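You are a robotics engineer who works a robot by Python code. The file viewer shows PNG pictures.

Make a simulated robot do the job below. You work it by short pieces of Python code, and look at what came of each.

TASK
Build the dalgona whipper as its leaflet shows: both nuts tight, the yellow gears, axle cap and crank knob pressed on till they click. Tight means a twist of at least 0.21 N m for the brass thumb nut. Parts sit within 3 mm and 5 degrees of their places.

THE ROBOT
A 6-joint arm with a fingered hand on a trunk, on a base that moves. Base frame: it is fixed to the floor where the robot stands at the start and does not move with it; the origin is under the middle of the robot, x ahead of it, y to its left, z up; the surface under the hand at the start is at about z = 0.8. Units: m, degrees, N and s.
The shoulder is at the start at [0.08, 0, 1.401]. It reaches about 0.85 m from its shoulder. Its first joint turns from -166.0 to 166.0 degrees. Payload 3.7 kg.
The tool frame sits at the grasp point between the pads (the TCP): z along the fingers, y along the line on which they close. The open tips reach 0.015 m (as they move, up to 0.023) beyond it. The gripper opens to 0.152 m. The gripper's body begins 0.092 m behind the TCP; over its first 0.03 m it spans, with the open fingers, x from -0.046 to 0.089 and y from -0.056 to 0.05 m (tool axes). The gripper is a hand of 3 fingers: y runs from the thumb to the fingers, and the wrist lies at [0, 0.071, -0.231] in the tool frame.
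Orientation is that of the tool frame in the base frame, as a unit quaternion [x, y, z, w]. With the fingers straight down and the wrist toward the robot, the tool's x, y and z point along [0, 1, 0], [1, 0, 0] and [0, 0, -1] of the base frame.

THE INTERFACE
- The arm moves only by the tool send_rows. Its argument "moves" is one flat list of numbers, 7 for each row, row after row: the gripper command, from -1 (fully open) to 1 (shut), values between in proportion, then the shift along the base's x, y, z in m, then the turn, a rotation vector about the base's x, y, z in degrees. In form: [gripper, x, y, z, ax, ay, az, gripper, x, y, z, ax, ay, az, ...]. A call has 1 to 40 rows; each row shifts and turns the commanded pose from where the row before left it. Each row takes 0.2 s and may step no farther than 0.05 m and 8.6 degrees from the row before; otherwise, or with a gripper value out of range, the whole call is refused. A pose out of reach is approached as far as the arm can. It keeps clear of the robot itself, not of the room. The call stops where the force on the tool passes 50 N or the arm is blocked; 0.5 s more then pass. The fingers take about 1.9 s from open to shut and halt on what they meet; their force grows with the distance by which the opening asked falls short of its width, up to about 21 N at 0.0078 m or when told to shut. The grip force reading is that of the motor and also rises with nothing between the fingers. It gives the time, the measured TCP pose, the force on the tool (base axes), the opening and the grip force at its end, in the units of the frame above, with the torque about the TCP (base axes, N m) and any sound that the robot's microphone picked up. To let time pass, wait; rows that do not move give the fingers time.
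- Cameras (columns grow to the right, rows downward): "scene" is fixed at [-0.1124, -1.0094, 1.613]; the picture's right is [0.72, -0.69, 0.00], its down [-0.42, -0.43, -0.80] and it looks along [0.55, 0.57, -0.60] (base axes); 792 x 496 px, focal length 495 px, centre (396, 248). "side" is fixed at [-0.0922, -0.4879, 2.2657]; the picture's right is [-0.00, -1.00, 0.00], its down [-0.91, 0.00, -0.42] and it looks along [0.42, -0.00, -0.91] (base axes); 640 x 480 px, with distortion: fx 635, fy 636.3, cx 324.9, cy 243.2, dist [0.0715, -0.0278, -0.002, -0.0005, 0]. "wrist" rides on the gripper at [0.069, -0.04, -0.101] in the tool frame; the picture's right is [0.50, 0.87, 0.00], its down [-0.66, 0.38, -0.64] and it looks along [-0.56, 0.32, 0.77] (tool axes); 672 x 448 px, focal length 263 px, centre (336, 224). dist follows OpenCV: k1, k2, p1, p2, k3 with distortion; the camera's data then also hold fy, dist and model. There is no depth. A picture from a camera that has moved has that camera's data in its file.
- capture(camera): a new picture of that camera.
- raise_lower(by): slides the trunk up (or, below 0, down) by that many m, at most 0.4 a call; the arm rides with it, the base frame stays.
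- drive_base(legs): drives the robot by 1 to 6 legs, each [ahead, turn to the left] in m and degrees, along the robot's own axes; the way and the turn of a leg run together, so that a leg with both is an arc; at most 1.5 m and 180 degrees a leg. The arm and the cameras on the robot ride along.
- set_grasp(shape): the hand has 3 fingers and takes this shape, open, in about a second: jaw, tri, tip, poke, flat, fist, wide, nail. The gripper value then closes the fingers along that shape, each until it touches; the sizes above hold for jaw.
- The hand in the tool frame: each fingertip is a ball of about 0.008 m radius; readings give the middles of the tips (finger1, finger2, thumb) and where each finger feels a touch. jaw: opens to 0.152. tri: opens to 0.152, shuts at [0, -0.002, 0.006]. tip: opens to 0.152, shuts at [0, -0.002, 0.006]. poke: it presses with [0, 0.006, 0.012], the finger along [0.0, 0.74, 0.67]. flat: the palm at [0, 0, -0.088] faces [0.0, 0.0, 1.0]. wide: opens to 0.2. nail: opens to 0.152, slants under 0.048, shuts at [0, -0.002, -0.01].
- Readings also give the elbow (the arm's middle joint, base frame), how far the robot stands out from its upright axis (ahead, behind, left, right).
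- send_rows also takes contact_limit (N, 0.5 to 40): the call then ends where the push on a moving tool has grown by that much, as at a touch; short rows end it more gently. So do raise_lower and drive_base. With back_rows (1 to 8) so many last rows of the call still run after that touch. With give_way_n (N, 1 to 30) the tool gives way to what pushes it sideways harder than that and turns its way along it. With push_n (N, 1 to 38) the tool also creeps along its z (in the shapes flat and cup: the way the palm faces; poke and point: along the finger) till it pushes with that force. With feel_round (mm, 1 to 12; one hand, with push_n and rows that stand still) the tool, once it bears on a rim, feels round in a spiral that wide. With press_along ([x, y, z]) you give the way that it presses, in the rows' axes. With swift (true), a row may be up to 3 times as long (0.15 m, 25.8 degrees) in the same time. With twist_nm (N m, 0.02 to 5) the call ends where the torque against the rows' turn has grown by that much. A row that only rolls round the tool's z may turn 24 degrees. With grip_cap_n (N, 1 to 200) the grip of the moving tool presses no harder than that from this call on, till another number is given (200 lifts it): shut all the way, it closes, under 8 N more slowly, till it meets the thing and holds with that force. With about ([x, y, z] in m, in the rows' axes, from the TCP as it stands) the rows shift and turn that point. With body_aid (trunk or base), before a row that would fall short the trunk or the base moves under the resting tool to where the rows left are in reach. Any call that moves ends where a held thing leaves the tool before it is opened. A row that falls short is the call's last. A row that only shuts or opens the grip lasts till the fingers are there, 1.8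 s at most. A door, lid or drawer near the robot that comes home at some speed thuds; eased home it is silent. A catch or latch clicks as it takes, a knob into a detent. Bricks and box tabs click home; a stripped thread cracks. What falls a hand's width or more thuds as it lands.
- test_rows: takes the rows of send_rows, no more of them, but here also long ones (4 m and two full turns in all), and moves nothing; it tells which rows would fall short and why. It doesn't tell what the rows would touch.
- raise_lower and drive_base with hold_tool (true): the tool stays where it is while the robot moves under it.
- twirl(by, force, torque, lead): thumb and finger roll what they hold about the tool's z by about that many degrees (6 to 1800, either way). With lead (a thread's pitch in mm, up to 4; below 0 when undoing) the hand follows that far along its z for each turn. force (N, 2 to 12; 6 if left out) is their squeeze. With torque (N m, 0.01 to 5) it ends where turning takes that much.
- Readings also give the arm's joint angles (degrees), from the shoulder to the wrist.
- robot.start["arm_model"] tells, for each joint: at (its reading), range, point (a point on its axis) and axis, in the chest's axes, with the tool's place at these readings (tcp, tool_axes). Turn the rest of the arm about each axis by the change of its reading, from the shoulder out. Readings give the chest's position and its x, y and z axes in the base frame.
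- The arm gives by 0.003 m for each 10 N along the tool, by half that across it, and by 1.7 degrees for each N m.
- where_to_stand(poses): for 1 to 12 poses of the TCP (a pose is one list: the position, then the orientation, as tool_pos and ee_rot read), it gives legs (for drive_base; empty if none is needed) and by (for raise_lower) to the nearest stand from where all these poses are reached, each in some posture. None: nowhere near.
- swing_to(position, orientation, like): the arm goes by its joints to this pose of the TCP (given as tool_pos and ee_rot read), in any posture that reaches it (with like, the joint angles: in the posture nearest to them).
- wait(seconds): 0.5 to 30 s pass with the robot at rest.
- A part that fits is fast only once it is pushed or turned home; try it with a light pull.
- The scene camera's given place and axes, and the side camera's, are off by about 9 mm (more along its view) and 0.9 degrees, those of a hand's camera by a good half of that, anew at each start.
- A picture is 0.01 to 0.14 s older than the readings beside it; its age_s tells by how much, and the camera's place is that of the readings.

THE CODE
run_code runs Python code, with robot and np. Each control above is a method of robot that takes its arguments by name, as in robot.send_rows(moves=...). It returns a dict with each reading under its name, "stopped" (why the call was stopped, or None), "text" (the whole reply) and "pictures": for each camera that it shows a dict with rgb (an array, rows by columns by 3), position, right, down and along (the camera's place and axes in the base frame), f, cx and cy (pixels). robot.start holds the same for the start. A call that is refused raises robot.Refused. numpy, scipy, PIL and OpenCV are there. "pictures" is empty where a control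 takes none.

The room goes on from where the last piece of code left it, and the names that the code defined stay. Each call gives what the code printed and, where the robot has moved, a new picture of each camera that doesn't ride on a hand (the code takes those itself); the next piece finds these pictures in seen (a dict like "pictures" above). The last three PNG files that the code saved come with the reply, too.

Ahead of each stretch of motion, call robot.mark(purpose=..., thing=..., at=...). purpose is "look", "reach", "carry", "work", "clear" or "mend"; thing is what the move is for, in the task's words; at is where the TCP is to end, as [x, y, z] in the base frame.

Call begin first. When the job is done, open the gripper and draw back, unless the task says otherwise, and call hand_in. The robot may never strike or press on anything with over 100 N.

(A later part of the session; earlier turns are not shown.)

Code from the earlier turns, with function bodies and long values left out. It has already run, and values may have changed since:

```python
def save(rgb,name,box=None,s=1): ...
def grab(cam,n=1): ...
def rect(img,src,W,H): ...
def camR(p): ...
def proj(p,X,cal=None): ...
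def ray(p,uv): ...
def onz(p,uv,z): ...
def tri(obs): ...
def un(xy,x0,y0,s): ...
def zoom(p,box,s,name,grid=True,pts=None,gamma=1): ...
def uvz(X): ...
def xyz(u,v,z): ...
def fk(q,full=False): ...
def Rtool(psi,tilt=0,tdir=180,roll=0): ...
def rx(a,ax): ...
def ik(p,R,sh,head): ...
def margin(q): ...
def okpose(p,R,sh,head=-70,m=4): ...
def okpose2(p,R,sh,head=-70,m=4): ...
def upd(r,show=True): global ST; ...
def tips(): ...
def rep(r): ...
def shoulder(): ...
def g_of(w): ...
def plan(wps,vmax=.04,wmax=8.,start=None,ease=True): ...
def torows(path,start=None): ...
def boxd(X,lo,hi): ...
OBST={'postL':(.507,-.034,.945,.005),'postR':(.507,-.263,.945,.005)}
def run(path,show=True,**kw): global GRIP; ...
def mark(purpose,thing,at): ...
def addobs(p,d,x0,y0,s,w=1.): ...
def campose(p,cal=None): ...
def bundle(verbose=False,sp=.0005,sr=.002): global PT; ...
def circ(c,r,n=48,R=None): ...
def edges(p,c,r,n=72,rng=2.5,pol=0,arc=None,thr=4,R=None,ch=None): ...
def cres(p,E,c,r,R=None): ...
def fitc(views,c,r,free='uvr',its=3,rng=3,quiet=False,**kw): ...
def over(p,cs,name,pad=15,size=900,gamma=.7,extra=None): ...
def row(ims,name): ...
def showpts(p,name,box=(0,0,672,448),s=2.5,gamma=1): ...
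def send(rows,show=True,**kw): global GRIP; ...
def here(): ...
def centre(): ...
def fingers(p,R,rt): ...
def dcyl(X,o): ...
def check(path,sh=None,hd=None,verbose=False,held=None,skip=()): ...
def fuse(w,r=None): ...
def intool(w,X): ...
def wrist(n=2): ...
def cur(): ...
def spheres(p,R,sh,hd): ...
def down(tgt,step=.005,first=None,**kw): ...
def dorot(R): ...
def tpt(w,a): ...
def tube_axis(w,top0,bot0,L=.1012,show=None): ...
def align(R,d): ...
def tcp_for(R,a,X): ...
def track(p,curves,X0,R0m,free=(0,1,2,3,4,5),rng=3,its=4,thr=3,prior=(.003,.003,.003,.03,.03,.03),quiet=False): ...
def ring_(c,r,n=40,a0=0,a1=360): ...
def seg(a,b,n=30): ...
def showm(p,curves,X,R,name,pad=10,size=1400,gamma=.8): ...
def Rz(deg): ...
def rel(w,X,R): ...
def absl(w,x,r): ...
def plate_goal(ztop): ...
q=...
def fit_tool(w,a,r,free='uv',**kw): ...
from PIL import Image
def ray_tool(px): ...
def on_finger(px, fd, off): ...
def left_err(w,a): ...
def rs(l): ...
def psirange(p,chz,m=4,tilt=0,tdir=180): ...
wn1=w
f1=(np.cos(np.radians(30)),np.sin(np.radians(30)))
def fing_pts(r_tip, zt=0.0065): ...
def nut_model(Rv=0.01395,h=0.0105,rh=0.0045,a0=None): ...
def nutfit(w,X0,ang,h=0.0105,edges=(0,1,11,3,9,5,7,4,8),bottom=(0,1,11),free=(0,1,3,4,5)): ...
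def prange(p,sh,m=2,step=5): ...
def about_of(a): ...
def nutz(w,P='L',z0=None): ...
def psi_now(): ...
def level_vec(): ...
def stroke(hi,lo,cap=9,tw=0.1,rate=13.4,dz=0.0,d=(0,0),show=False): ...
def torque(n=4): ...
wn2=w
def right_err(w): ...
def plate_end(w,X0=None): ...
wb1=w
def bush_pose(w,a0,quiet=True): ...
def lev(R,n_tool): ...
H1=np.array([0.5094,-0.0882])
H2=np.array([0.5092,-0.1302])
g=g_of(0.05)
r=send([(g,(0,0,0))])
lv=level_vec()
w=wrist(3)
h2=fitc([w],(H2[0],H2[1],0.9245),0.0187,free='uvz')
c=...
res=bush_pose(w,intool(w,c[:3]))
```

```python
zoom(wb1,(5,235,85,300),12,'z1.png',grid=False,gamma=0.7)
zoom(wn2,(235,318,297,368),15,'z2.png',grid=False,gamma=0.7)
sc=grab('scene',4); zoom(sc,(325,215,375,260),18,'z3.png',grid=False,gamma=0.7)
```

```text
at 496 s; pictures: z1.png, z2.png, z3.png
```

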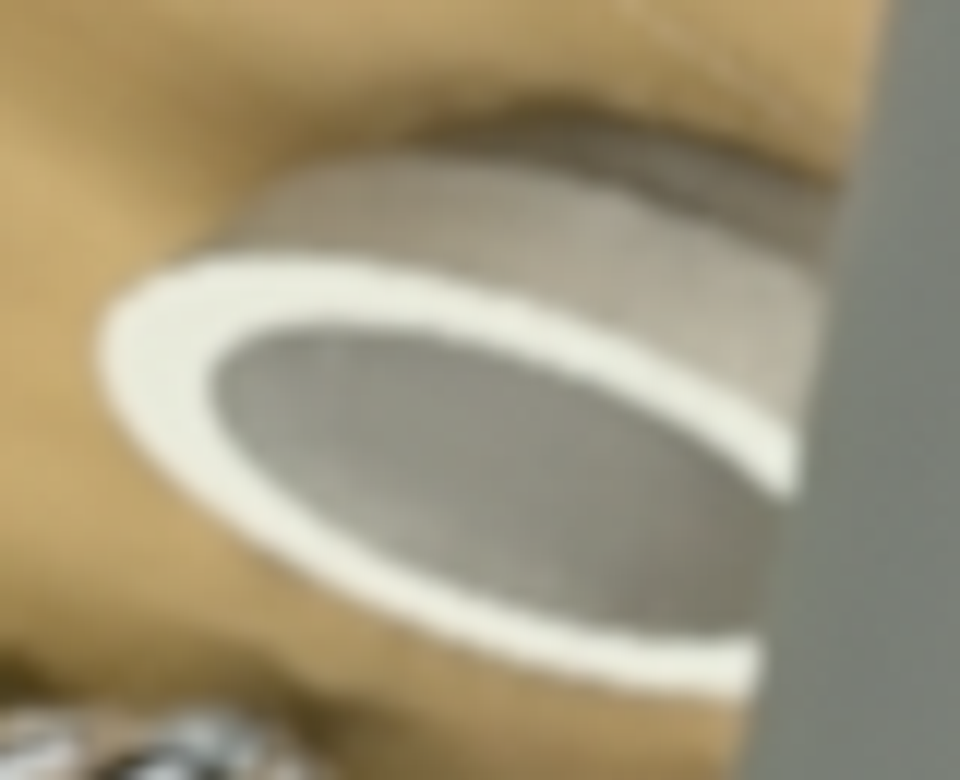

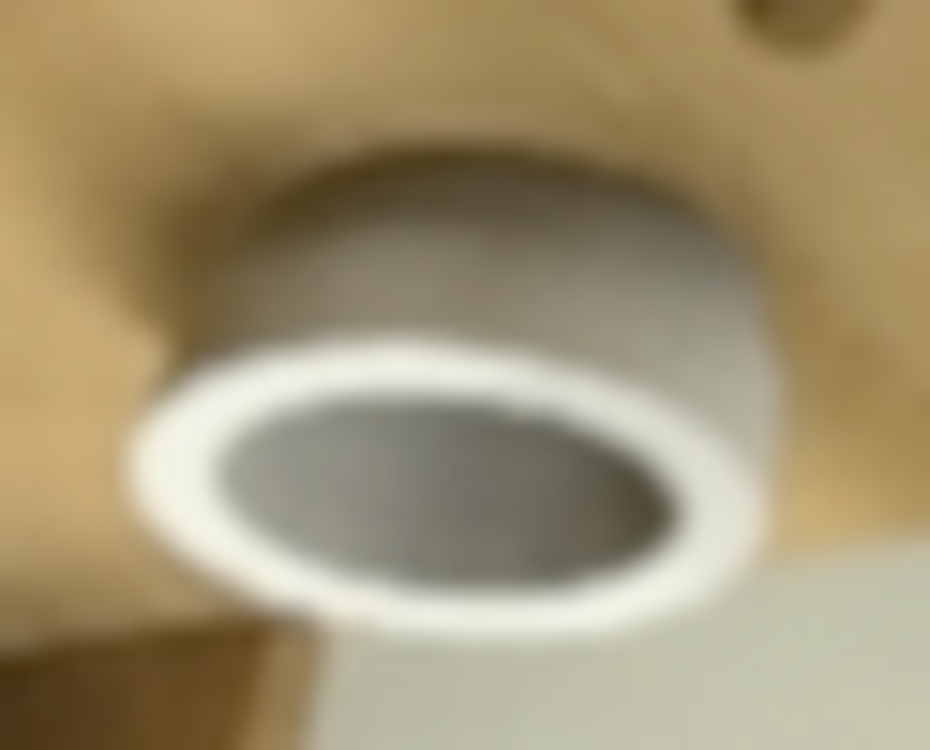

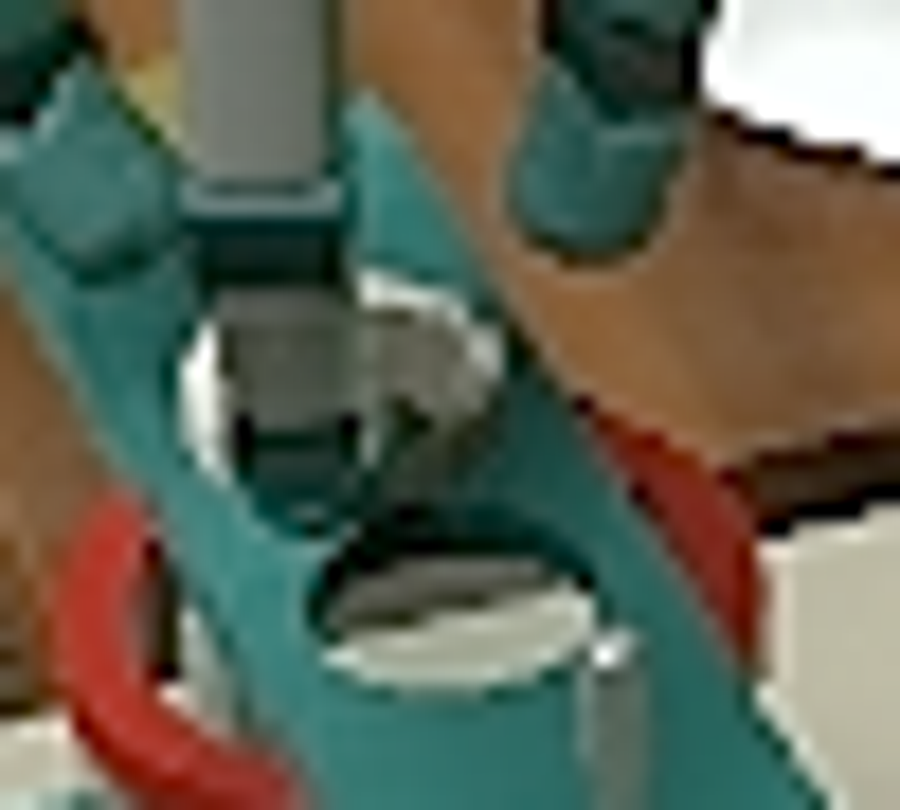

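```python
OBST['bush1']=(H1[0],H1[1],0.9325,0.0207)
sh0=shoulder()[0].copy()
for chz in (1.36,1.38,1.40,1.42,1.475):
    s=sh0.copy(); s[2]=chz
    print(chz,'bush2',prange((0.741,-0.387,0.826),s,2),'H2',[ (ps,None if (q:=okpose(xyz(H2[0],H2[1],0.94),Rtool(ps),s,-70.5,0)) is None else round(q[6],1)) for ps in (190,193,196)],prange((H2[0],H2[1],0.94),s,2,2))
c=fitc([wn2],(0.741,-0.387,0.8212),0.0207,free='uv'); c=fitc([wn2,wb1],(0.741,-0.387,0.8212),0.0154,free='uvz')
for chz in (1.38,1.40):
  s=sh0.copy(); s[2]=chz
  for ps in (130,140,150):
    print(chz,ps,end=' ');check([(xyz(0.741,-0.387,z),Rtool(ps),g_of(0.052)) for z in (0.85,0.826)],sh=s,hd=-70.5)
```

```text
1.36 bush2 [(95, 155), (175, 240)] H2 [(190, np.float64(-165.8)), (193, np.float64(-168.5)), (196, np.float64(-171.3))] [(142, 194), (216, 268)]
1.38 bush2 [(105, 160), (175, 230)] H2 [(190, np.float64(-164.7)), (193, np.float64(-167.7)), (196, np.float64(-170.7))] [(136, 194), (216, 274)]
1.4 bush2 [(115, 160), (175, 220)] H2 [(190, np.float64(-163.7)), (193, np.float64(-166.8)), (196, np.float64(-170.0))] [(130, 194), (216, 280)]
1.42 bush2 [(130, 160), (175, 205)] H2 [(190, np.float64(-162.7)), (193, np.float64(-166.0)), (196, np.float64(-169.4))] [(124, 196), (214, 286)]
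1.475 bush2 [] H2 [(190, np.float64(-159.8)), (193, np.float64(-163.6)), (196, np.float64(-167.6))] [(110, 196), (214, 300)]
fit [ 0.7408 -0.3841  0.8212  0.0207] n [72] med res 0.18
fit [ 0.7402 -0.3854  0.8215  0.0154] n [72, 59] med res 0.19
1.38 130 rows 2 min shelf,table,obst,margin [ 0.008  0.064 -0.018 24.767] {'rack': -0.018, 'disc1': 0.007, 'disc2': -0.006, 'stub1': 0.017, 'stub2': 0.01, 'peg1': 0.004} max dq [0. 1. 0. 7. 2. 5. 4.] end q [ -42.   34.    0.   50.  -31.  -56. -127.]
1.38 140 rows 2 min shelf,table,obst,margin [ 0.009  0.064 -0.027 28.328] {'rack': -0.027, 'disc1': 0.007, 'disc2': -0.017, 'stub1': 0.017, 'stub2': -0.001, 'peg1': 0.011} max dq [0. 1. 0. 7. 2. 5. 3.] end q [ -41.   32.    0.   53.  -24.  -53. -140.]
1.38 150 rows 2 min shelf,table,obst,margin [ 0.011  0.064 -0.034 15.79 ] {'rack': -0.034, 'disc1': 0.007, 'disc2': -0.021, 'stub1': 0.017, 'stub2': -0.005, 'peg1': 0.018, 'peg2': 0.02} max dq [0. 1. 0. 7. 1. 6. 2.] end q [ -39.   31.    0.   56.  -16.  -50. -154.]
1.4 130 rows 2 min shelf,table,obst,margin [ 0.008  0.064 -0.018 16.87 ] {'rack': -0.018, 'disc1': 0.007, 'disc2': -0.006, 'stub1': 0.017, 'stub2': 0.01, 'peg1': 0.004} max dq [0. 2. 0. 9. 3. 6. 5.] end q [ -42.   36.    0.   42.  -33.  -51. -123.]
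1.4 140 rows 2 min shelf,table,obst,margin [ 0.009  0.064 -0.027 21.191] {'rack': -0.027, 'disc1': 0.007, 'disc2': -0.017, 'stub1': 0.017, 'stub2': -0.001, 'peg1': 0.011} max dq [0. 2. 0. 8. 2. 6. 4.] end q [ -41.   34.    0.   46.  -26.  -47. -137.]
1.4 150 rows 2 min shelf,table,obst,margin [ 0.011  0.064 -0.034 17.414] {'rack': -0.034, 'disc1': 0.007, 'disc2': -0.021, 'stub1': 0.017, 'stub2': -0.005, 'peg1': 0.018, 'peg2': 0.02} max dq [0. 1. 0. 8. 2. 6. 3.] end q [ -39.   32.    0.   49.  -18.  -44. -152.]
at 496 s; pictures: none, as the robot has not moved
```

```python
zoom(wn1,(180,265,320,448),6,'z1.png',grid=True,gamma=0.7)
sc=grab('scene',5); zoom(sc,(485,255,575,360),10,'z2.png',grid=True,gamma=0.7)
sd=grab('side',5); zoom(sd,(355,195,435,280),11,'z3.png',grid=True,gamma=0.7)
```

```text
at 496 s; pictures: z1.png, z2.png, z3.png
```

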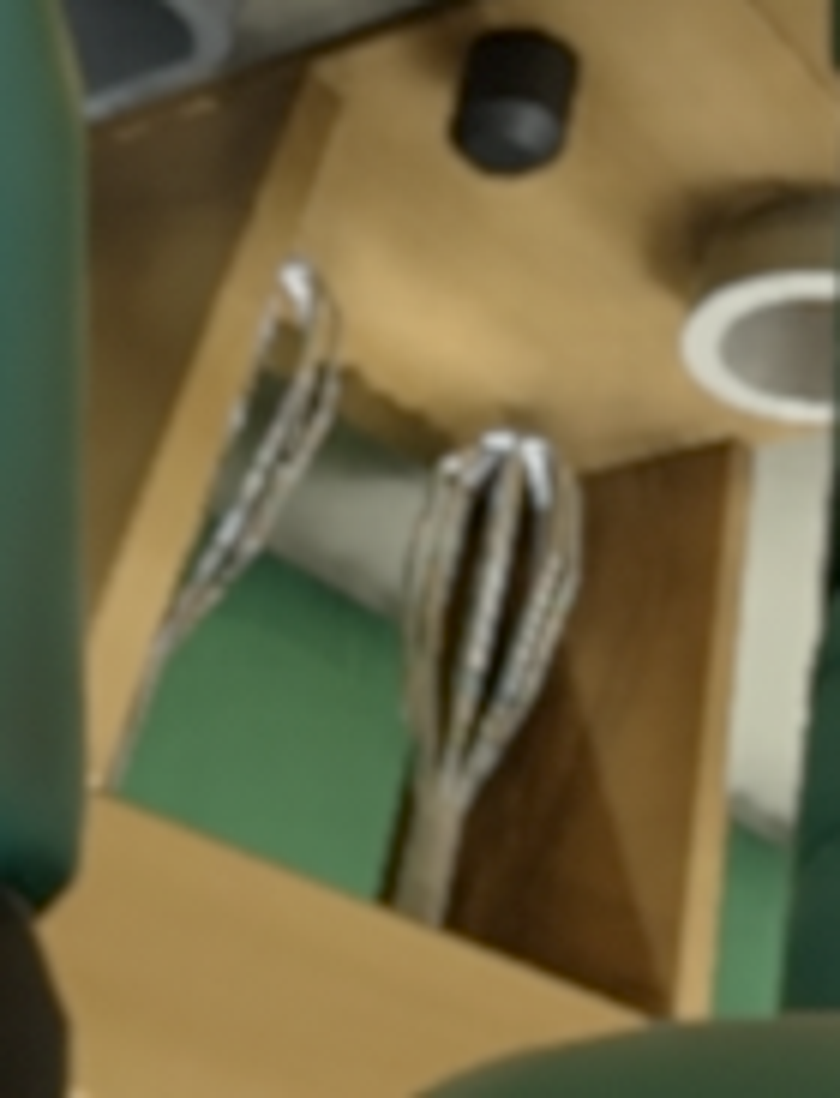

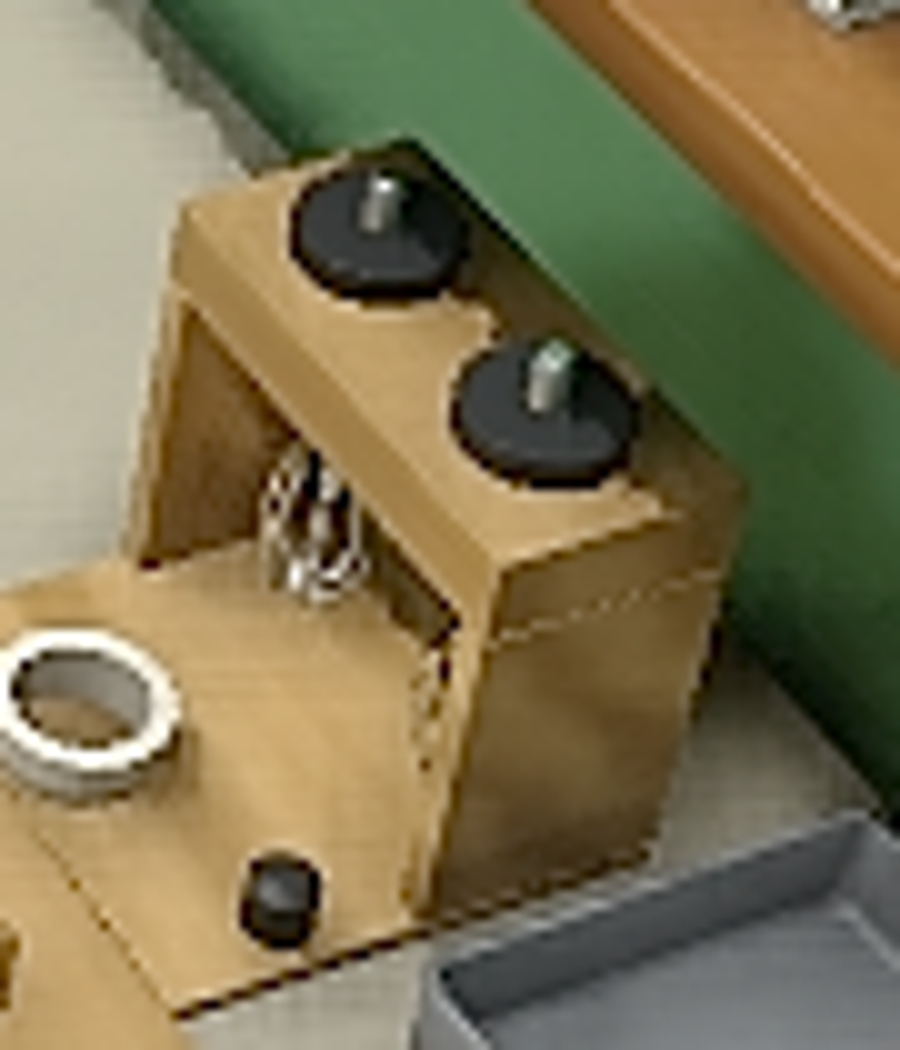

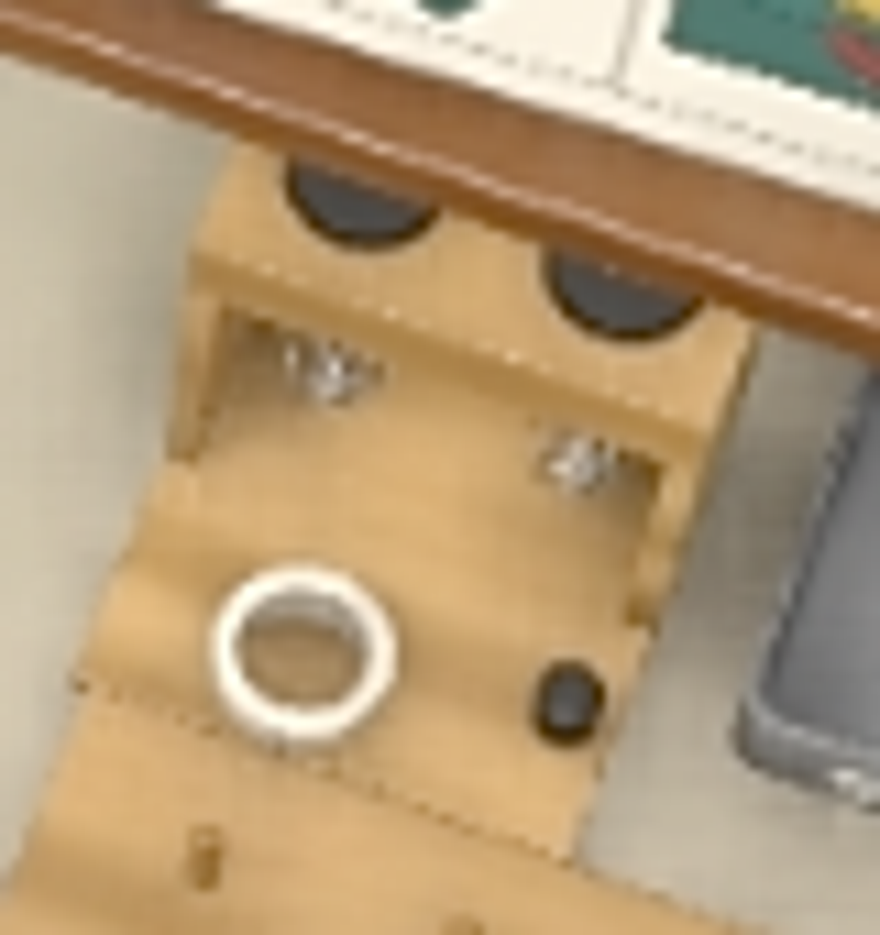

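```python
def P_(box,s,x,y): return (box[0]+x/s-0.5,box[1]+y/s-0.5)
b1=(180,265);b2=(485,255);b3=(355,195)
print('R wall outer bottom',uvz(onz(wn1,P_(b1,6,310,68),0.807)),'inner',uvz(onz(wn1,P_(b1,6,343,98),0.807)))
print('L wall inner bottom',uvz(onz(wn1,P_(b1,6,730,438),0.807)),'outer',uvz(onz(wn1,P_(b1,6,750,447),0.807)))
print(uvz(onz(sc,P_(b2,10,420,918),0.807)),uvz(onz(sc,P_(b2,10,138,565),0.807)),uvz(onz(sd,P_(b3,11,652,628),0.807)),uvz(onz(sd,P_(b3,11,165,460),0.807)))
try:
    print('top FL',uvz(tri([(sc,P_(b2,10,185,208)),(sd,P_(b3,11,192,243))])[0]) )
except Exception as ex: print(ex, tri([(sc,P_(b2,10,185,208)),(sd,P_(b3,11,192,243))]))
print(tri([(sc,P_(b2,10,500,572)),(sd,P_(b3,11,712,432))]))
# hand outline from the wrist picture (finger1, opening 0.055)
for nm,px,off in [('mid joint',(1047,409),0.011),('link end outer',(1240,850),0.011),('link end ridge',(1170,850),0.011),('link end inner',(968,790),-0.011),('link start outer',(1160,480),0.011),('distal',(892,322),0.011),('mid joint outer',(1145,410),0.011)]:
    print(nm,np.round(on_finger((px[0]/2,px[1]/2),f1,off),4))
```

```text
R wall outer bottom [ 0.7773 -0.459   0.807 ] inner [ 0.7778 -0.4519  0.807 ]
L wall inner bottom [ 0.7832 -0.3459  0.807 ] outer [ 0.7819 -0.3415  0.807 ]
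[ 0.7799 -0.4594  0.807 ] [ 0.7836 -0.3464  0.807 ] [ 0.7795 -0.4588  0.807 ] [ 0.7812 -0.3406  0.807 ]
matmul: Input operand 0 does not have enough dimensions (has 0, gufunc core with signature (n?,k),(k,m?)->(n?,m?) requires 1) [ 0.6167 -0.5931  0.9084]
[ 0.5696 -0.7035  0.9096]
mid joint [ 0.0613 -0.046 ]
link end outer [ 0.0513 -0.0908]
link end ridge [ 0.0475 -0.0904]
link end inner [ 0.0343 -0.0786]
link start outer [ 0.0647 -0.0609]
distal [ 0.052  -0.0128]
mid joint outer [ 0.0689 -0.0515]
at 496 s; pictures: none, as the robot has not moved
```

```python
OBST['rack']=((0.780,-0.46,0.8),(0.843,-0.340,0.910))
B2=np.array([0.7403,-0.385]); ps=113
ax=B2+0.0198*np.array([np.cos(np.radians(ps)),np.sin(np.radians(ps))]); print(ax)
g=g_of(0.020); R1=Rtool(ps)
p1=plan([((0.515,-0.10,0.985),Rtool(180),g),((0.57,-0.20,0.99),Rtool(155),g),((0.635,-0.30,0.975),Rtool(130),g)])
check(p1)
s=shoulder()[0].copy(); s[2]=1.372
import inspect
st=(p1[-1][0]-np.array([0,0,0.103]),p1[-1][1])
pts=[((0.635,-0.30,0.872),130),((0.68,-0.33,0.858),120),((0.71,-0.35,0.848),115),((ax[0],ax[1],0.842),ps),((ax[0],ax[1],0.825),ps)]
for p,a in pts:
    print(p,end=' '); check([(xyz(*p),Rtool(a),g)]*2,sh=s,hd=-70.5)
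```

```text
[ 0.7326 -0.3668]
rows 9 min shelf,table,obst,margin [ 0.018  0.208  0.023 23.37 ] {} max dq [6. 3. 0. 6. 3. 5. 4.] end q [ -53.   13.    0.   97.  -31.  -84. -131.]
(0.635, -0.3, 0.872) rows 2 min shelf,table,obst,margin [ 0.07   0.11   0.035 30.958] {} max dq [0. 0. 0. 0. 0. 0. 0.] end q [ -53.   13.    0.   97.  -31.  -84. -131.]
(0.68, -0.33, 0.858) rows 2 min shelf,table,obst,margin [ 0.026  0.096  0.03  34.095] {} max dq [0. 0. 0. 0. 0. 0. 0.] end q [ -50.   22.    0.   80.  -34.  -81. -121.]
(0.71, -0.35, 0.848) rows 2 min shelf,table,obst,margin [ 0.013  0.086  0.023 38.044] {} max dq [0. 0. 0. 0. 0. 0. 0.] end q [ -47.   29.    0.   66.  -36.  -77. -115.]
(np.float64(0.7325635236559124), np.float64(-0.36677400390164167), 0.842) rows 2 min shelf,table,obst,margin [ 0.016  0.08   0.011 29.417] {'rack': 0.011, 'peg1': 0.02} max dq [0. 0. 0. 0. 0. 0. 0.] end q [ -46.   35.    0.   54.  -37.  -72. -111.]
(np.float64(0.7325635236559124), np.float64(-0.36677400390164167), 0.825) rows 2 min shelf,table,obst,margin [ 0.03   0.063  0.008 24.065] {'rack': 0.008, 'disc1': 0.013, 'peg1': 0.012} max dq [0. 0. 0. 0. 0. 0. 0.] end q [ -46.   36.    0.   49.  -38.  -69. -108.]
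at 496 s; pictures: none, as the robot has not moved
```

```python
mark('reach','second white bushing',(ax[0],ax[1],0.825))
p1=plan([((0.513,-0.095,0.985),Rtool(182),g),((0.565,-0.19,0.99),Rtool(157),g),((0.615,-0.29,0.975),Rtool(132),g)])
run(p1,show=False)
upd(robot.raise_lower(by=-0.103))
p2=plan([((0.68,-0.33,0.858),Rtool(120),g),((0.71,-0.35,0.848),Rtool(115),g),((ax[0]-0.001,ax[1],0.843),R1,g)],vmax=0.03)
check(p2)
```

```text
t 500.2 stop None | uvz [ 0.6154 -0.2889  0.8721] psi 132.2 zaxis [-0.004  0.002 -1.   ] F [ 0.4 -1.3  0.1] T [-0.022  0.002  0.   ] w 0.0206 gf 0.1 q [-54.8, 9.4, 0.0, 101.8, -30.7, -85.2, -132.0] ch 1.373
    fingertips: [[0.015, 0.0084, 0.0063], [-0.0159, 0.009, 0.0062], [0.001, -0.0178, 0.0065]]
rows 6 min shelf,table,obst,margin [ 0.013  0.081  0.012 30.412] {'rack': 0.012, 'peg1': 0.019} max dq [ 2.  6.  0. 11.  1.  4.  5.] end q [ -46.   34.    0.   56.  -37.  -73. -111.]
at 500 s; pictures: scene, side
```

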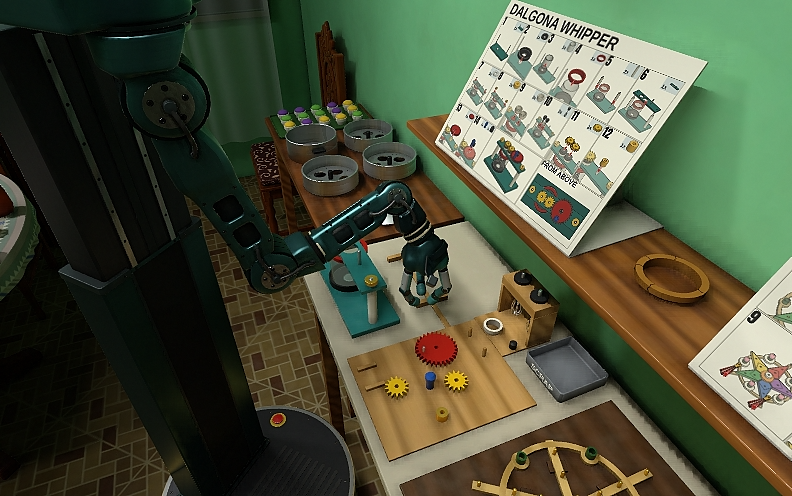

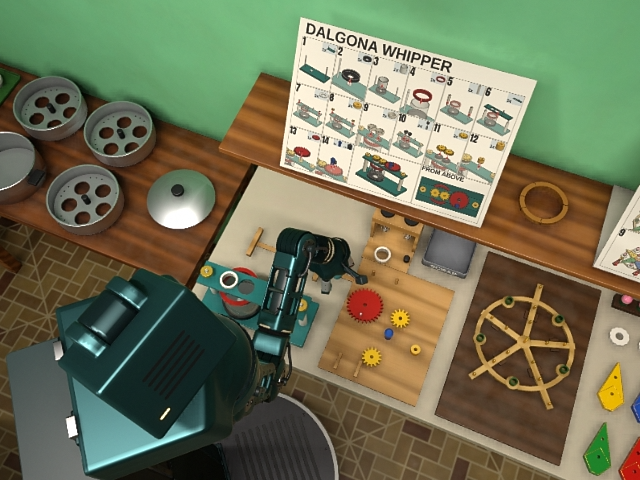

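```python
wpre=wrist(2)
run(p2)
w=wrist(3); wb2=w
c=fitc([w],(B2[0],B2[1],0.8212),0.0207,free='uv'); c2=fitc([w],(B2[0],B2[1],0.8212),0.0154,free='uv')
print(intool(w,c[:3]))
Image.fromarray(np.clip(w['rgb'],0,255).astype(np.uint8)).resize((1344,896),Image.LANCZOS).save('w.png')
```

```text
t 501.8 stop None | uvz [ 0.732  -0.3664  0.8412] psi 112.9 zaxis [-0.006 -0.002 -1.   ] F [-1.   0.7  0. ] T [-0.04  -0.036  0.   ] w 0.0206 gf 0.1 q [-45.9, 34.6, 0.0, 54.5, -37.1, -72.5, -110.8] ch 1.373
    fingertips: [[0.015, 0.0084, 0.0063], [-0.0159, 0.009, 0.0062], [0.001, -0.0178, 0.0065]]
    joints allow a turn about the tool's z of: [30.0, -50.0]
fit [ 0.7397 -0.3857  0.8212  0.0207] n [58] med res 0.20
fit [ 0.7397 -0.3857  0.8212  0.0154] n [50] med res 0.10
[ 0.0009 -0.021   0.0198]
at 502 s; pictures: scene, side, w.png
```

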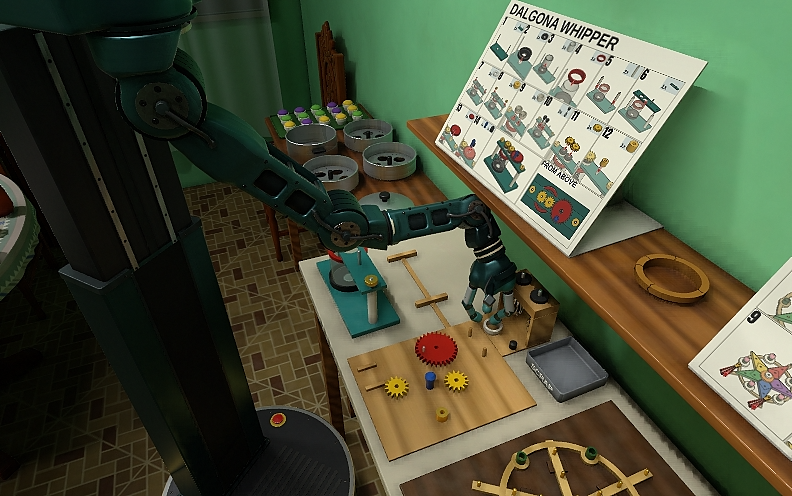

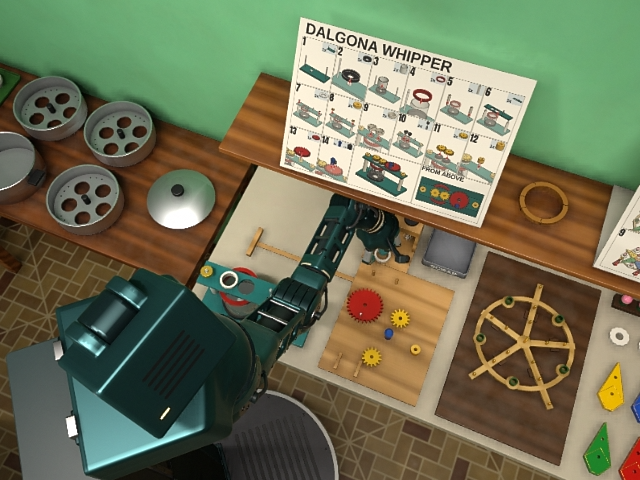

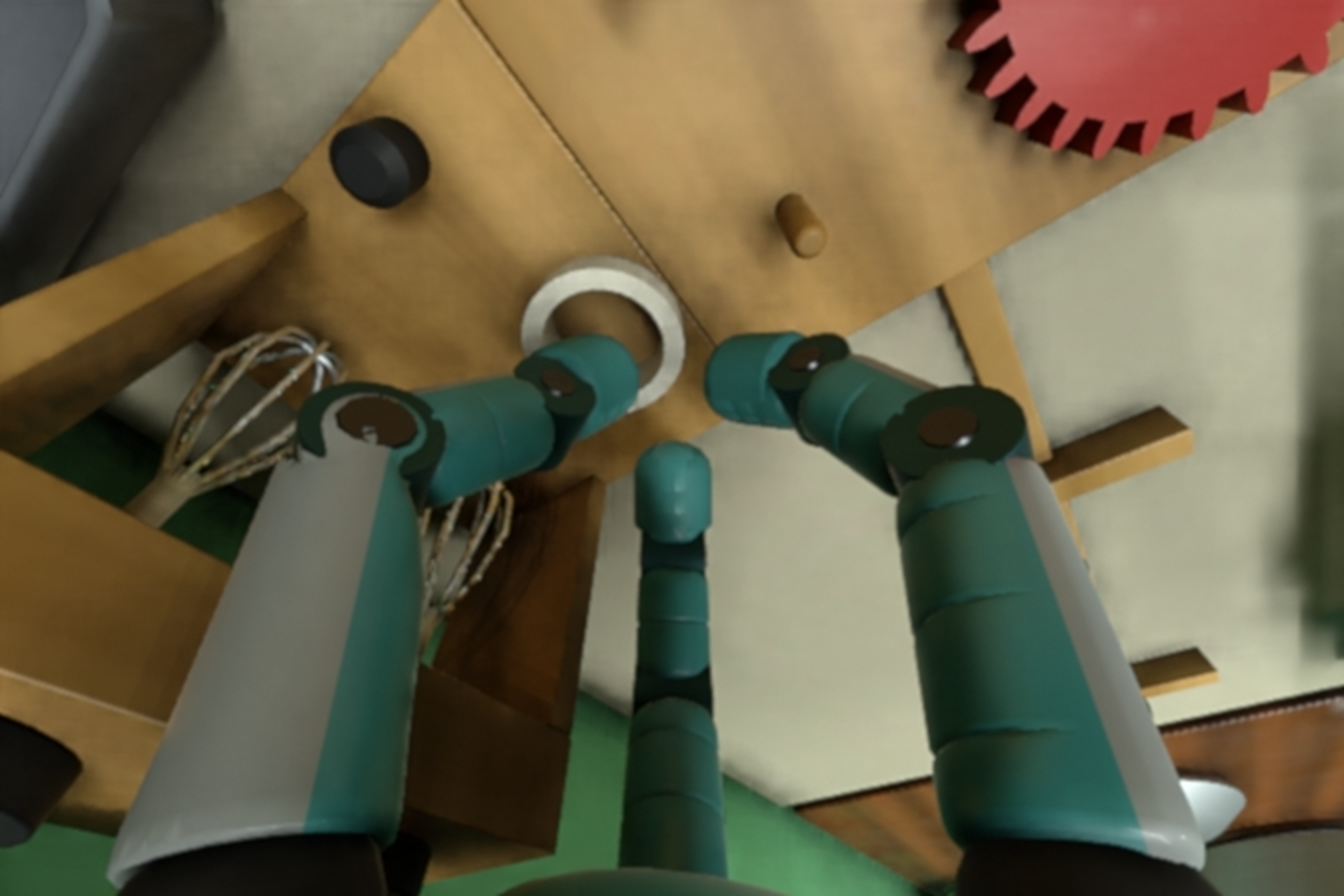

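```python
send([(None,(-0.0003,-0.0012,-0.003)),(None,(0,0,-0.005)),(None,(0,0,-0.005)),(None,(0,0,-0.0035))],contact_limit=2.5)
w=wrist(3)
c=fitc([w],(B2[0],B2[1],0.8212),0.0154,free='uv')
print(intool(w,c[:3]))
zoom(w,(240,130,392,270),6,'z.png',grid=False)
```

```text
t 503.1 stop None | uvz [ 0.7313 -0.3679  0.8263] psi 112.9 zaxis [-0.003 -0.003 -1.   ] F [-0.3  0.7  0.9] T [-0.026  0.012  0.   ] w 0.0206 gf 0.1 q [-45.7, 35.1, 0.0, 50.0, -38.0, -69.2, -108.4] ch 1.373
    fingertips: [[0.015, 0.0084, 0.0063], [-0.0159, 0.009, 0.0062], [0.001, -0.0178, 0.0065]]
    joints allow a turn about the tool's z of: [30.0, -50.0]
fit [ 0.74   -0.3861  0.8212  0.0154] n [57] med res 0.11
[-0.0008 -0.0193  0.0047]
at 503 s; pictures: scene, side, z.png
```

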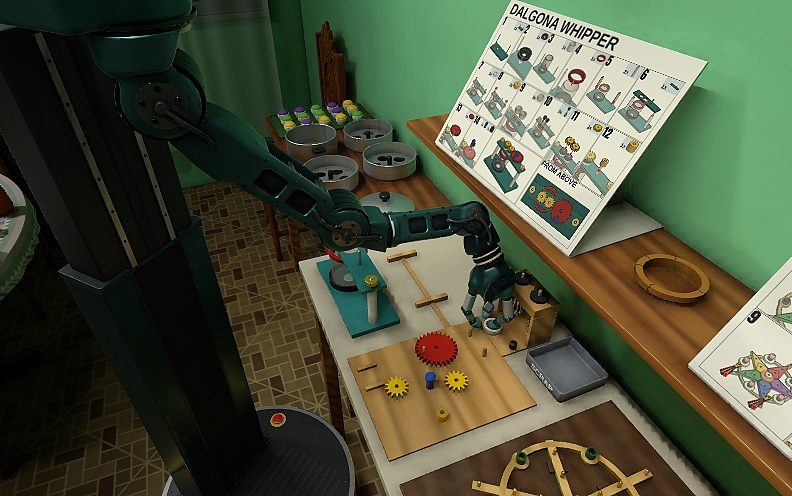

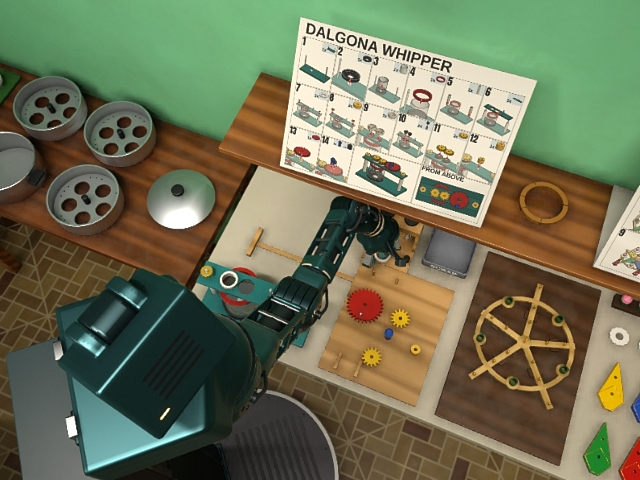

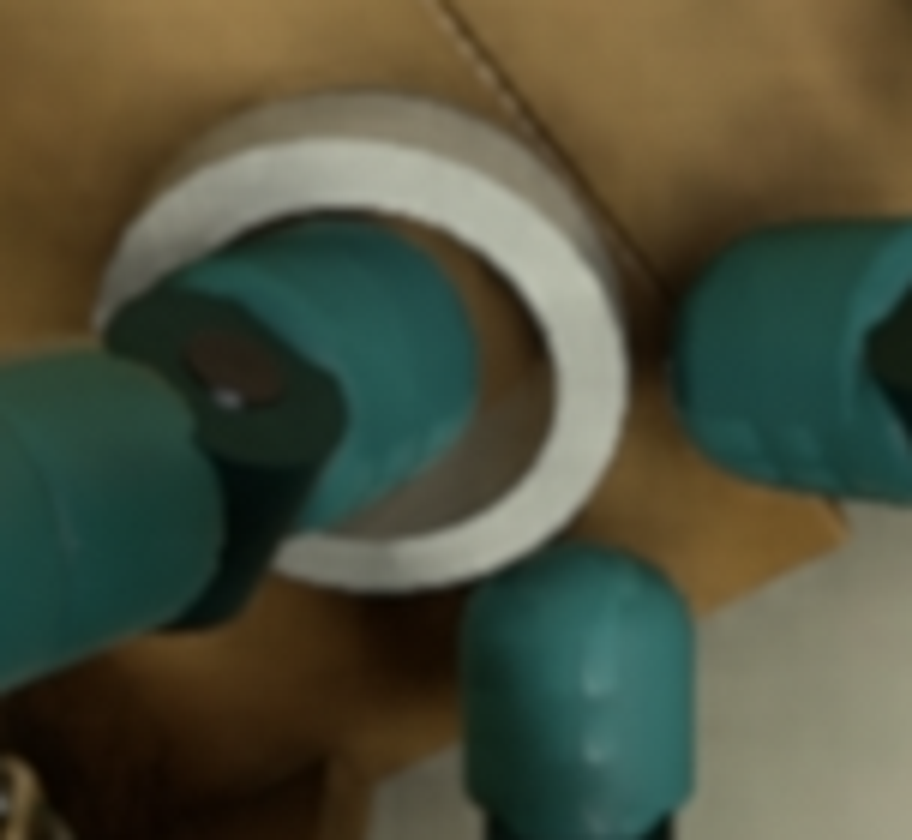

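```python
send([(None,(0.0003,0,-0.0018)),(1,(0,0,0)),(1,(0,0,0)),(1,(0,0,0))],grip_cap_n=7)
mark('carry','second white bushing into right hole',(H2[0]-0.02,H2[1],0.94))
send([(None,(0,0,0.004)),(None,(-0.001,0.0005,0.008)),(None,(-0.004,0.002,0.008))])
def bush_pose2(w,a0,quiet=True):
    X0u=np.array(tpt(w,np.array(a0))); th=psi_now()+180
    C=[ring_((0,0,0),0.0207,22,-130,-25),ring_((0,0,0),0.0207,6,-178,-152),ring_((0,0,0),0.0207,8,105,140),ring_((0,0,0),0.0154,26,-160,-35),ring_((0,0,0),0.0154,12,100,160),ring_((0,0,-0.008),0.0207,14,-105,-40)]
    X,Rm=track(w,C,xyz(*X0u),Rz(th),free=(0,1,2,3,4),rng=3,prior=(0.003,0.003,0.003,0.2,0.2,0.2),quiet=quiet)[:2]
    top=uvz(X); n=uvz(Rm[:,2]); bot=top-0.0143*n
    print('top',np.round(top,4),'in tool',np.round(intool(w,top),4),'tilt',np.round(np.degrees(n[:2]),1),'bottom',np.round(bot,4))
    return top,n,bot,C,X,Rm
bush_pose2(w,(-0.0008,-0.0193,0.0047))
w=wrist(3); res=bush_pose2(w,(-0.0003,-0.0195,0.003)); showm(w,*res[3:],'m.png',size=900,pad=20)
```

```text
t 504.8 stop None | uvz [ 0.732  -0.3689  0.8241] psi 112.9 zaxis [-0.003 -0.003 -1.   ] F [ 0.2 -0.3  0.3] T [0.009 0.004 0.   ] w 0.0053 gf 7.2 q [-45.7, 35.3, 0.0, 49.3, -38.1, -68.7, -108.0] ch 1.373
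    mean force: [0.09, -0.22, 0.22]
    fingertips: [[0.0083, 0.0051, 0.0057], [-0.0085, 0.0049, 0.0046], [0.0, -0.0116, 0.006]]
    touch: [[0.0056, -0.0009, 0.0062], [-0.0056, -0.0001, 0.0051], [0.001, -0.0049, 0.0062]]
    joints allow a turn about the tool's z of: [30.0, -50.0]
t 505.9 stop None | uvz [ 0.725  -0.3646  0.8422] psi 112.9 zaxis [-0.003 -0.003 -1.   ] F [ 0.  -0.6 -0.1] T [0.009 0.004 0.02 ] w 0.0058 gf 4.8 q [-46.0, 32.8, 0.0, 58.2, -36.9, -74.0, -111.9] ch 1.373
    fingertips: [[0.0082, 0.0051, 0.0053], [-0.0085, 0.0049, 0.0046], [0.0, -0.0116, 0.006]]
    touch: [[0.0073, -0.0016, 0.0062], [-0.0066, -0.0012, 0.0055], [0.001, -0.005, 0.0057]]
    joints allow a turn about the tool's z of: [40.0, -50.0]
top [ 0.74   -0.3861  0.8212] in tool [-0.0008 -0.0193  0.0047] tilt [-0.  -0.6] bottom [ 0.74   -0.3859  0.8069]
top [ 0.7346 -0.3829  0.8385] in tool [-0.0015 -0.0203  0.0036] tilt [ 3.3 -4.8] bottom [ 0.7338 -0.3817  0.8243]
at 506 s; pictures: scene, side, m.png
```

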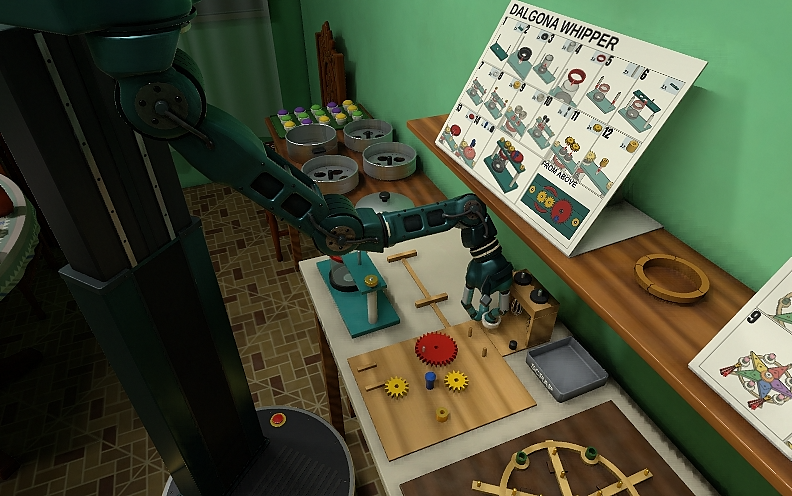

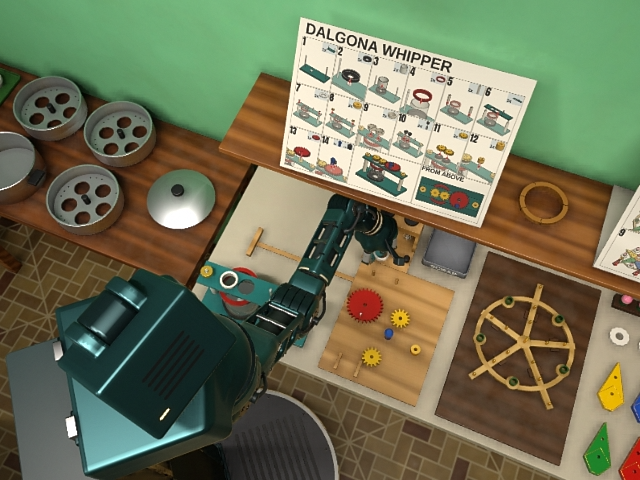

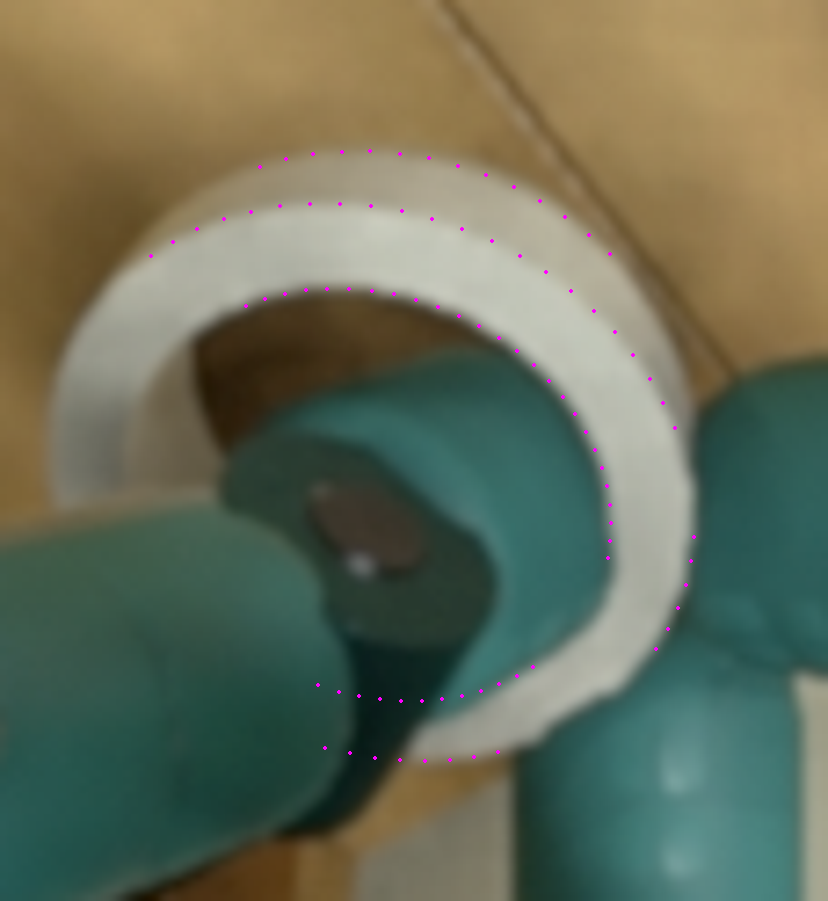

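```python
Rc=cur()[1]; n_tool=Rc.T@(res[5][:,2]); ba=np.array(intool(w,res[2])); print(n_tool,ba)
R2=lev(Rtool(168),n_tool)
t=tcp_for(R2,ba,np.array([H2[0],H2[1],0.938])); print(t)
path=plan([((0.705,-0.343,0.851),Rtool(116),1),((0.67,-0.315,0.866),Rtool(122),1),((0.61,-0.255,0.93),Rtool(138),1),((0.555,-0.165,0.982),Rtool(158),1),((t[0]+0.004,t[1],0.978),R2,1),((t[0],t[1],t[2]+0.009),R2,1),(t,R2,1)],vmax=0.03)
check(path)
```

```text
[-0.0172 -0.1034 -0.9945] [-0.0013 -0.0188  0.0178]
(np.float64(0.48877322328729694), np.float64(-0.12747937440773366), np.float64(0.9537365387517059))
rows 15 min shelf,table,obst,margin [0.013 0.084 0.013 9.011] {'plate': 0.013, 'bush1': 0.013} max dq [ 6.  5.  0. 10.  3.  4.  5.] end q [ -92.   -4.    0.  135.  -35.  -98. -142.]
at 506 s; pictures: none, as the robot has not moved
```

```python
run(path)
w=wrist(3); res=bush_pose2(w,(-0.0015,-0.0203,0.0036))
h2=fitc([w],(H2[0],H2[1],0.9245),0.0187,free='uv')
print('err',np.array(h2[:2])-res[2][:2])
showm(w,*res[3:],'m.png',size=900,pad=35)
over(w,[tuple(h2)],'m2.png',pad=35)
```

```text
t 509.4 stop None | uvz [ 0.4905 -0.1277  0.9562] psi 167.9 zaxis [ 0.107 -0.005 -0.994] F [-0.4  0.9 -0.9] T [ 0.004 -0.009  0.01 ] w 0.0054 gf 4.8 q [-91.7, -3.6, 0.0, 135.4, -35.3, -97.9, -141.8] ch 1.373
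    fingertips: [[0.0087, 0.0053, 0.0061], [-0.0089, 0.0052, 0.0054], [0.0004, -0.0099, 0.0062]]
    touch: [[0.0075, -0.001, 0.0065], [-0.0063, -0.001, 0.0056], [0.0012, -0.0049, 0.0061]]
    joints allow a turn about the tool's z of: [30.0, -30.0]
top [ 0.5103 -0.1295  0.954 ] in tool [-0.0024 -0.0197  0.0042] tilt [-1.5 -1. ] bottom [ 0.5106 -0.1292  0.9397]
fit [ 0.5092 -0.1298  0.9245  0.0187] n [43] med res 0.10
err [-0.0014 -0.0006]
at 509 s; pictures: scene, side, m.png, m2.png
```

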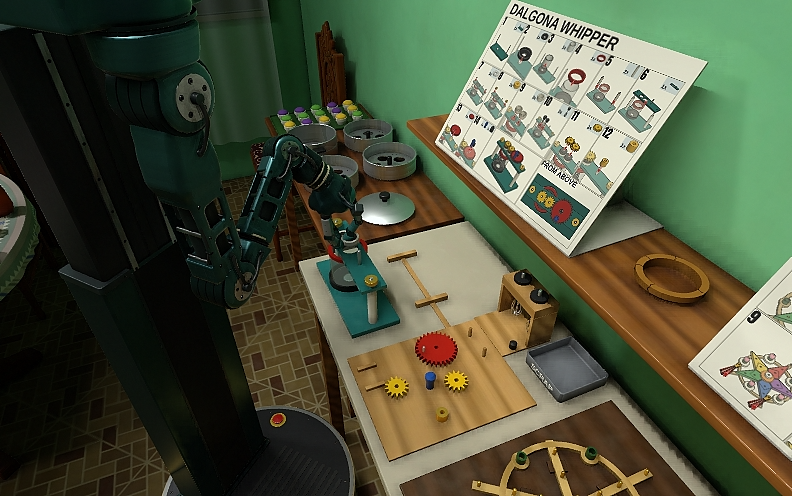

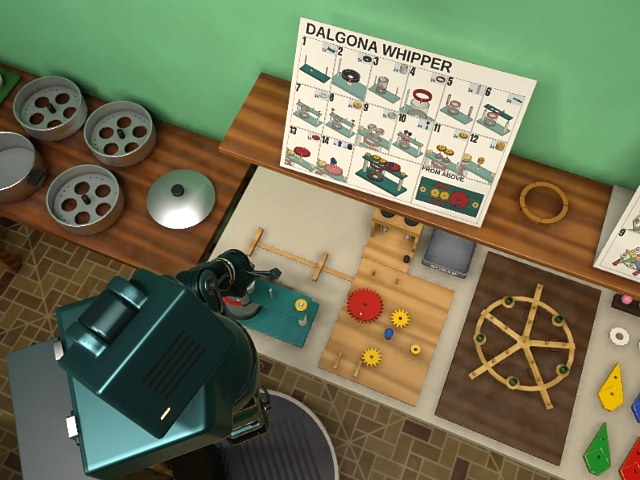

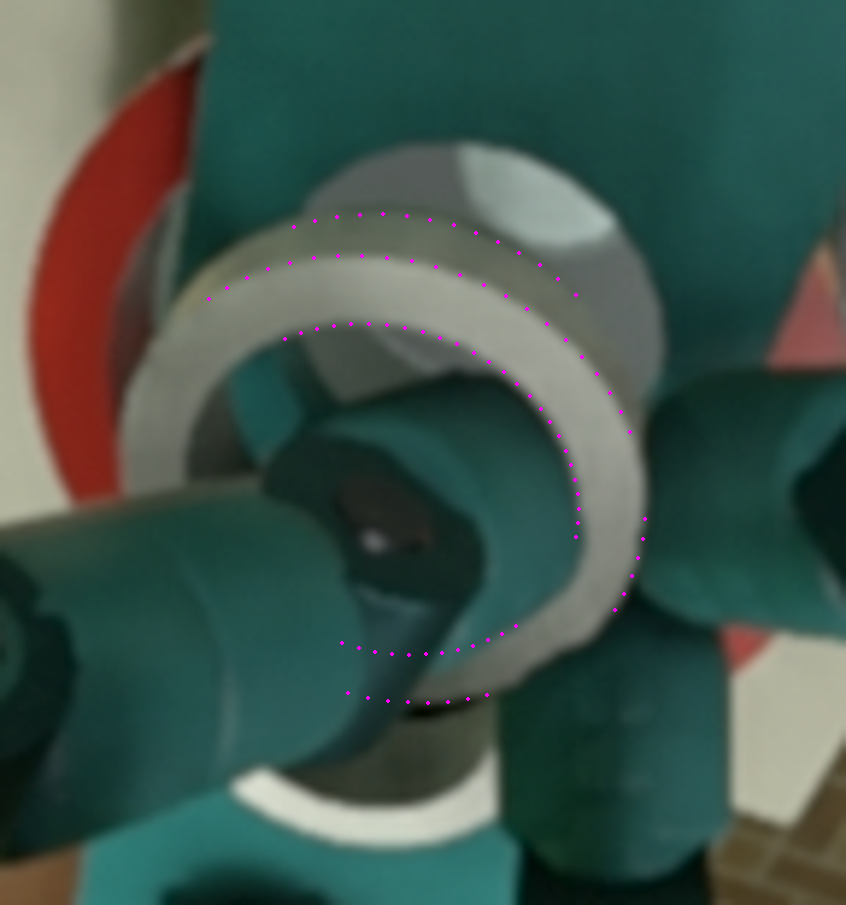

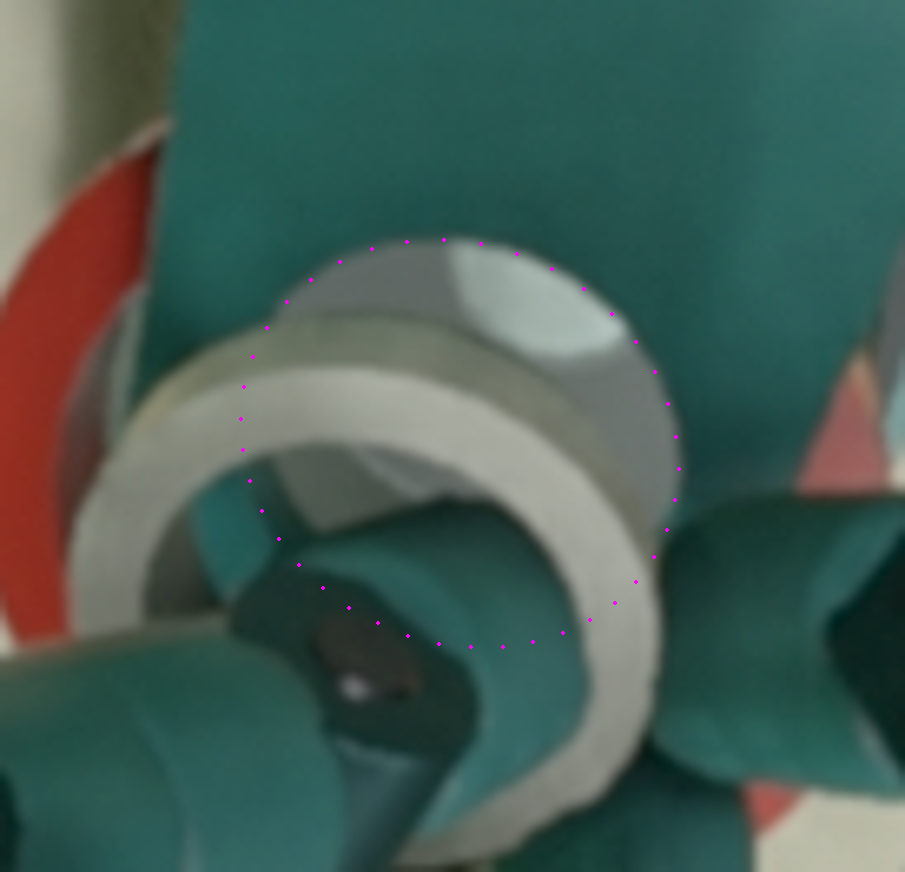

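```python
send([(None,(-0.0012,-0.0003,-0.004)),(None,(0,0,-0.004)),(None,(0,0,-0.002)),(None,(0,0,-0.001))],contact_limit=2)
w=wrist(3); res=bush_pose2(w,(-0.0015,-0.0203,0.0036))
h2=fitc([w],(H2[0],H2[1],0.9245),0.0187,free='uv')
print('err',np.array(h2[:2])-res[2][:2], H2-res[2][:2])
over(w,[(H2[0],H2[1],0.9245,0.0187)],'m2.png',pad=35)
```

```text
t 510.7 stop None | uvz [ 0.4885 -0.1282  0.9437] psi 167.9 zaxis [ 0.107 -0.005 -0.994] F [ 0.5  0.2 -0.3] T [ 0.032  0.001 -0.01 ] w 0.0054 gf 5.3 q [-91.7, -4.9, 0.0, 134.0, -35.1, -95.7, -140.2] ch 1.373
    fingertips: [[0.0087, 0.0053, 0.0061], [-0.0089, 0.0052, 0.0054], [0.0004, -0.0099, 0.0062]]
    touch: [[0.007, -0.002, 0.0062], [-0.0058, -0.0013, 0.0061], [0.0004, -0.0052, 0.0062]]
    joints allow a turn about the tool's z of: [30.0, -30.0]
top [ 0.509  -0.1314  0.9431] in tool [-0.0014 -0.0201  0.0033] tilt [-1.3  1.3] bottom [ 0.5093 -0.1318  0.9288]
fit [ 0.5086 -0.1309  0.9245  0.0187] n [42] med res 0.19
err [-0.0007  0.0008] [-0.0001  0.0016]
at 511 s; pictures: scene, side, m2.png
```

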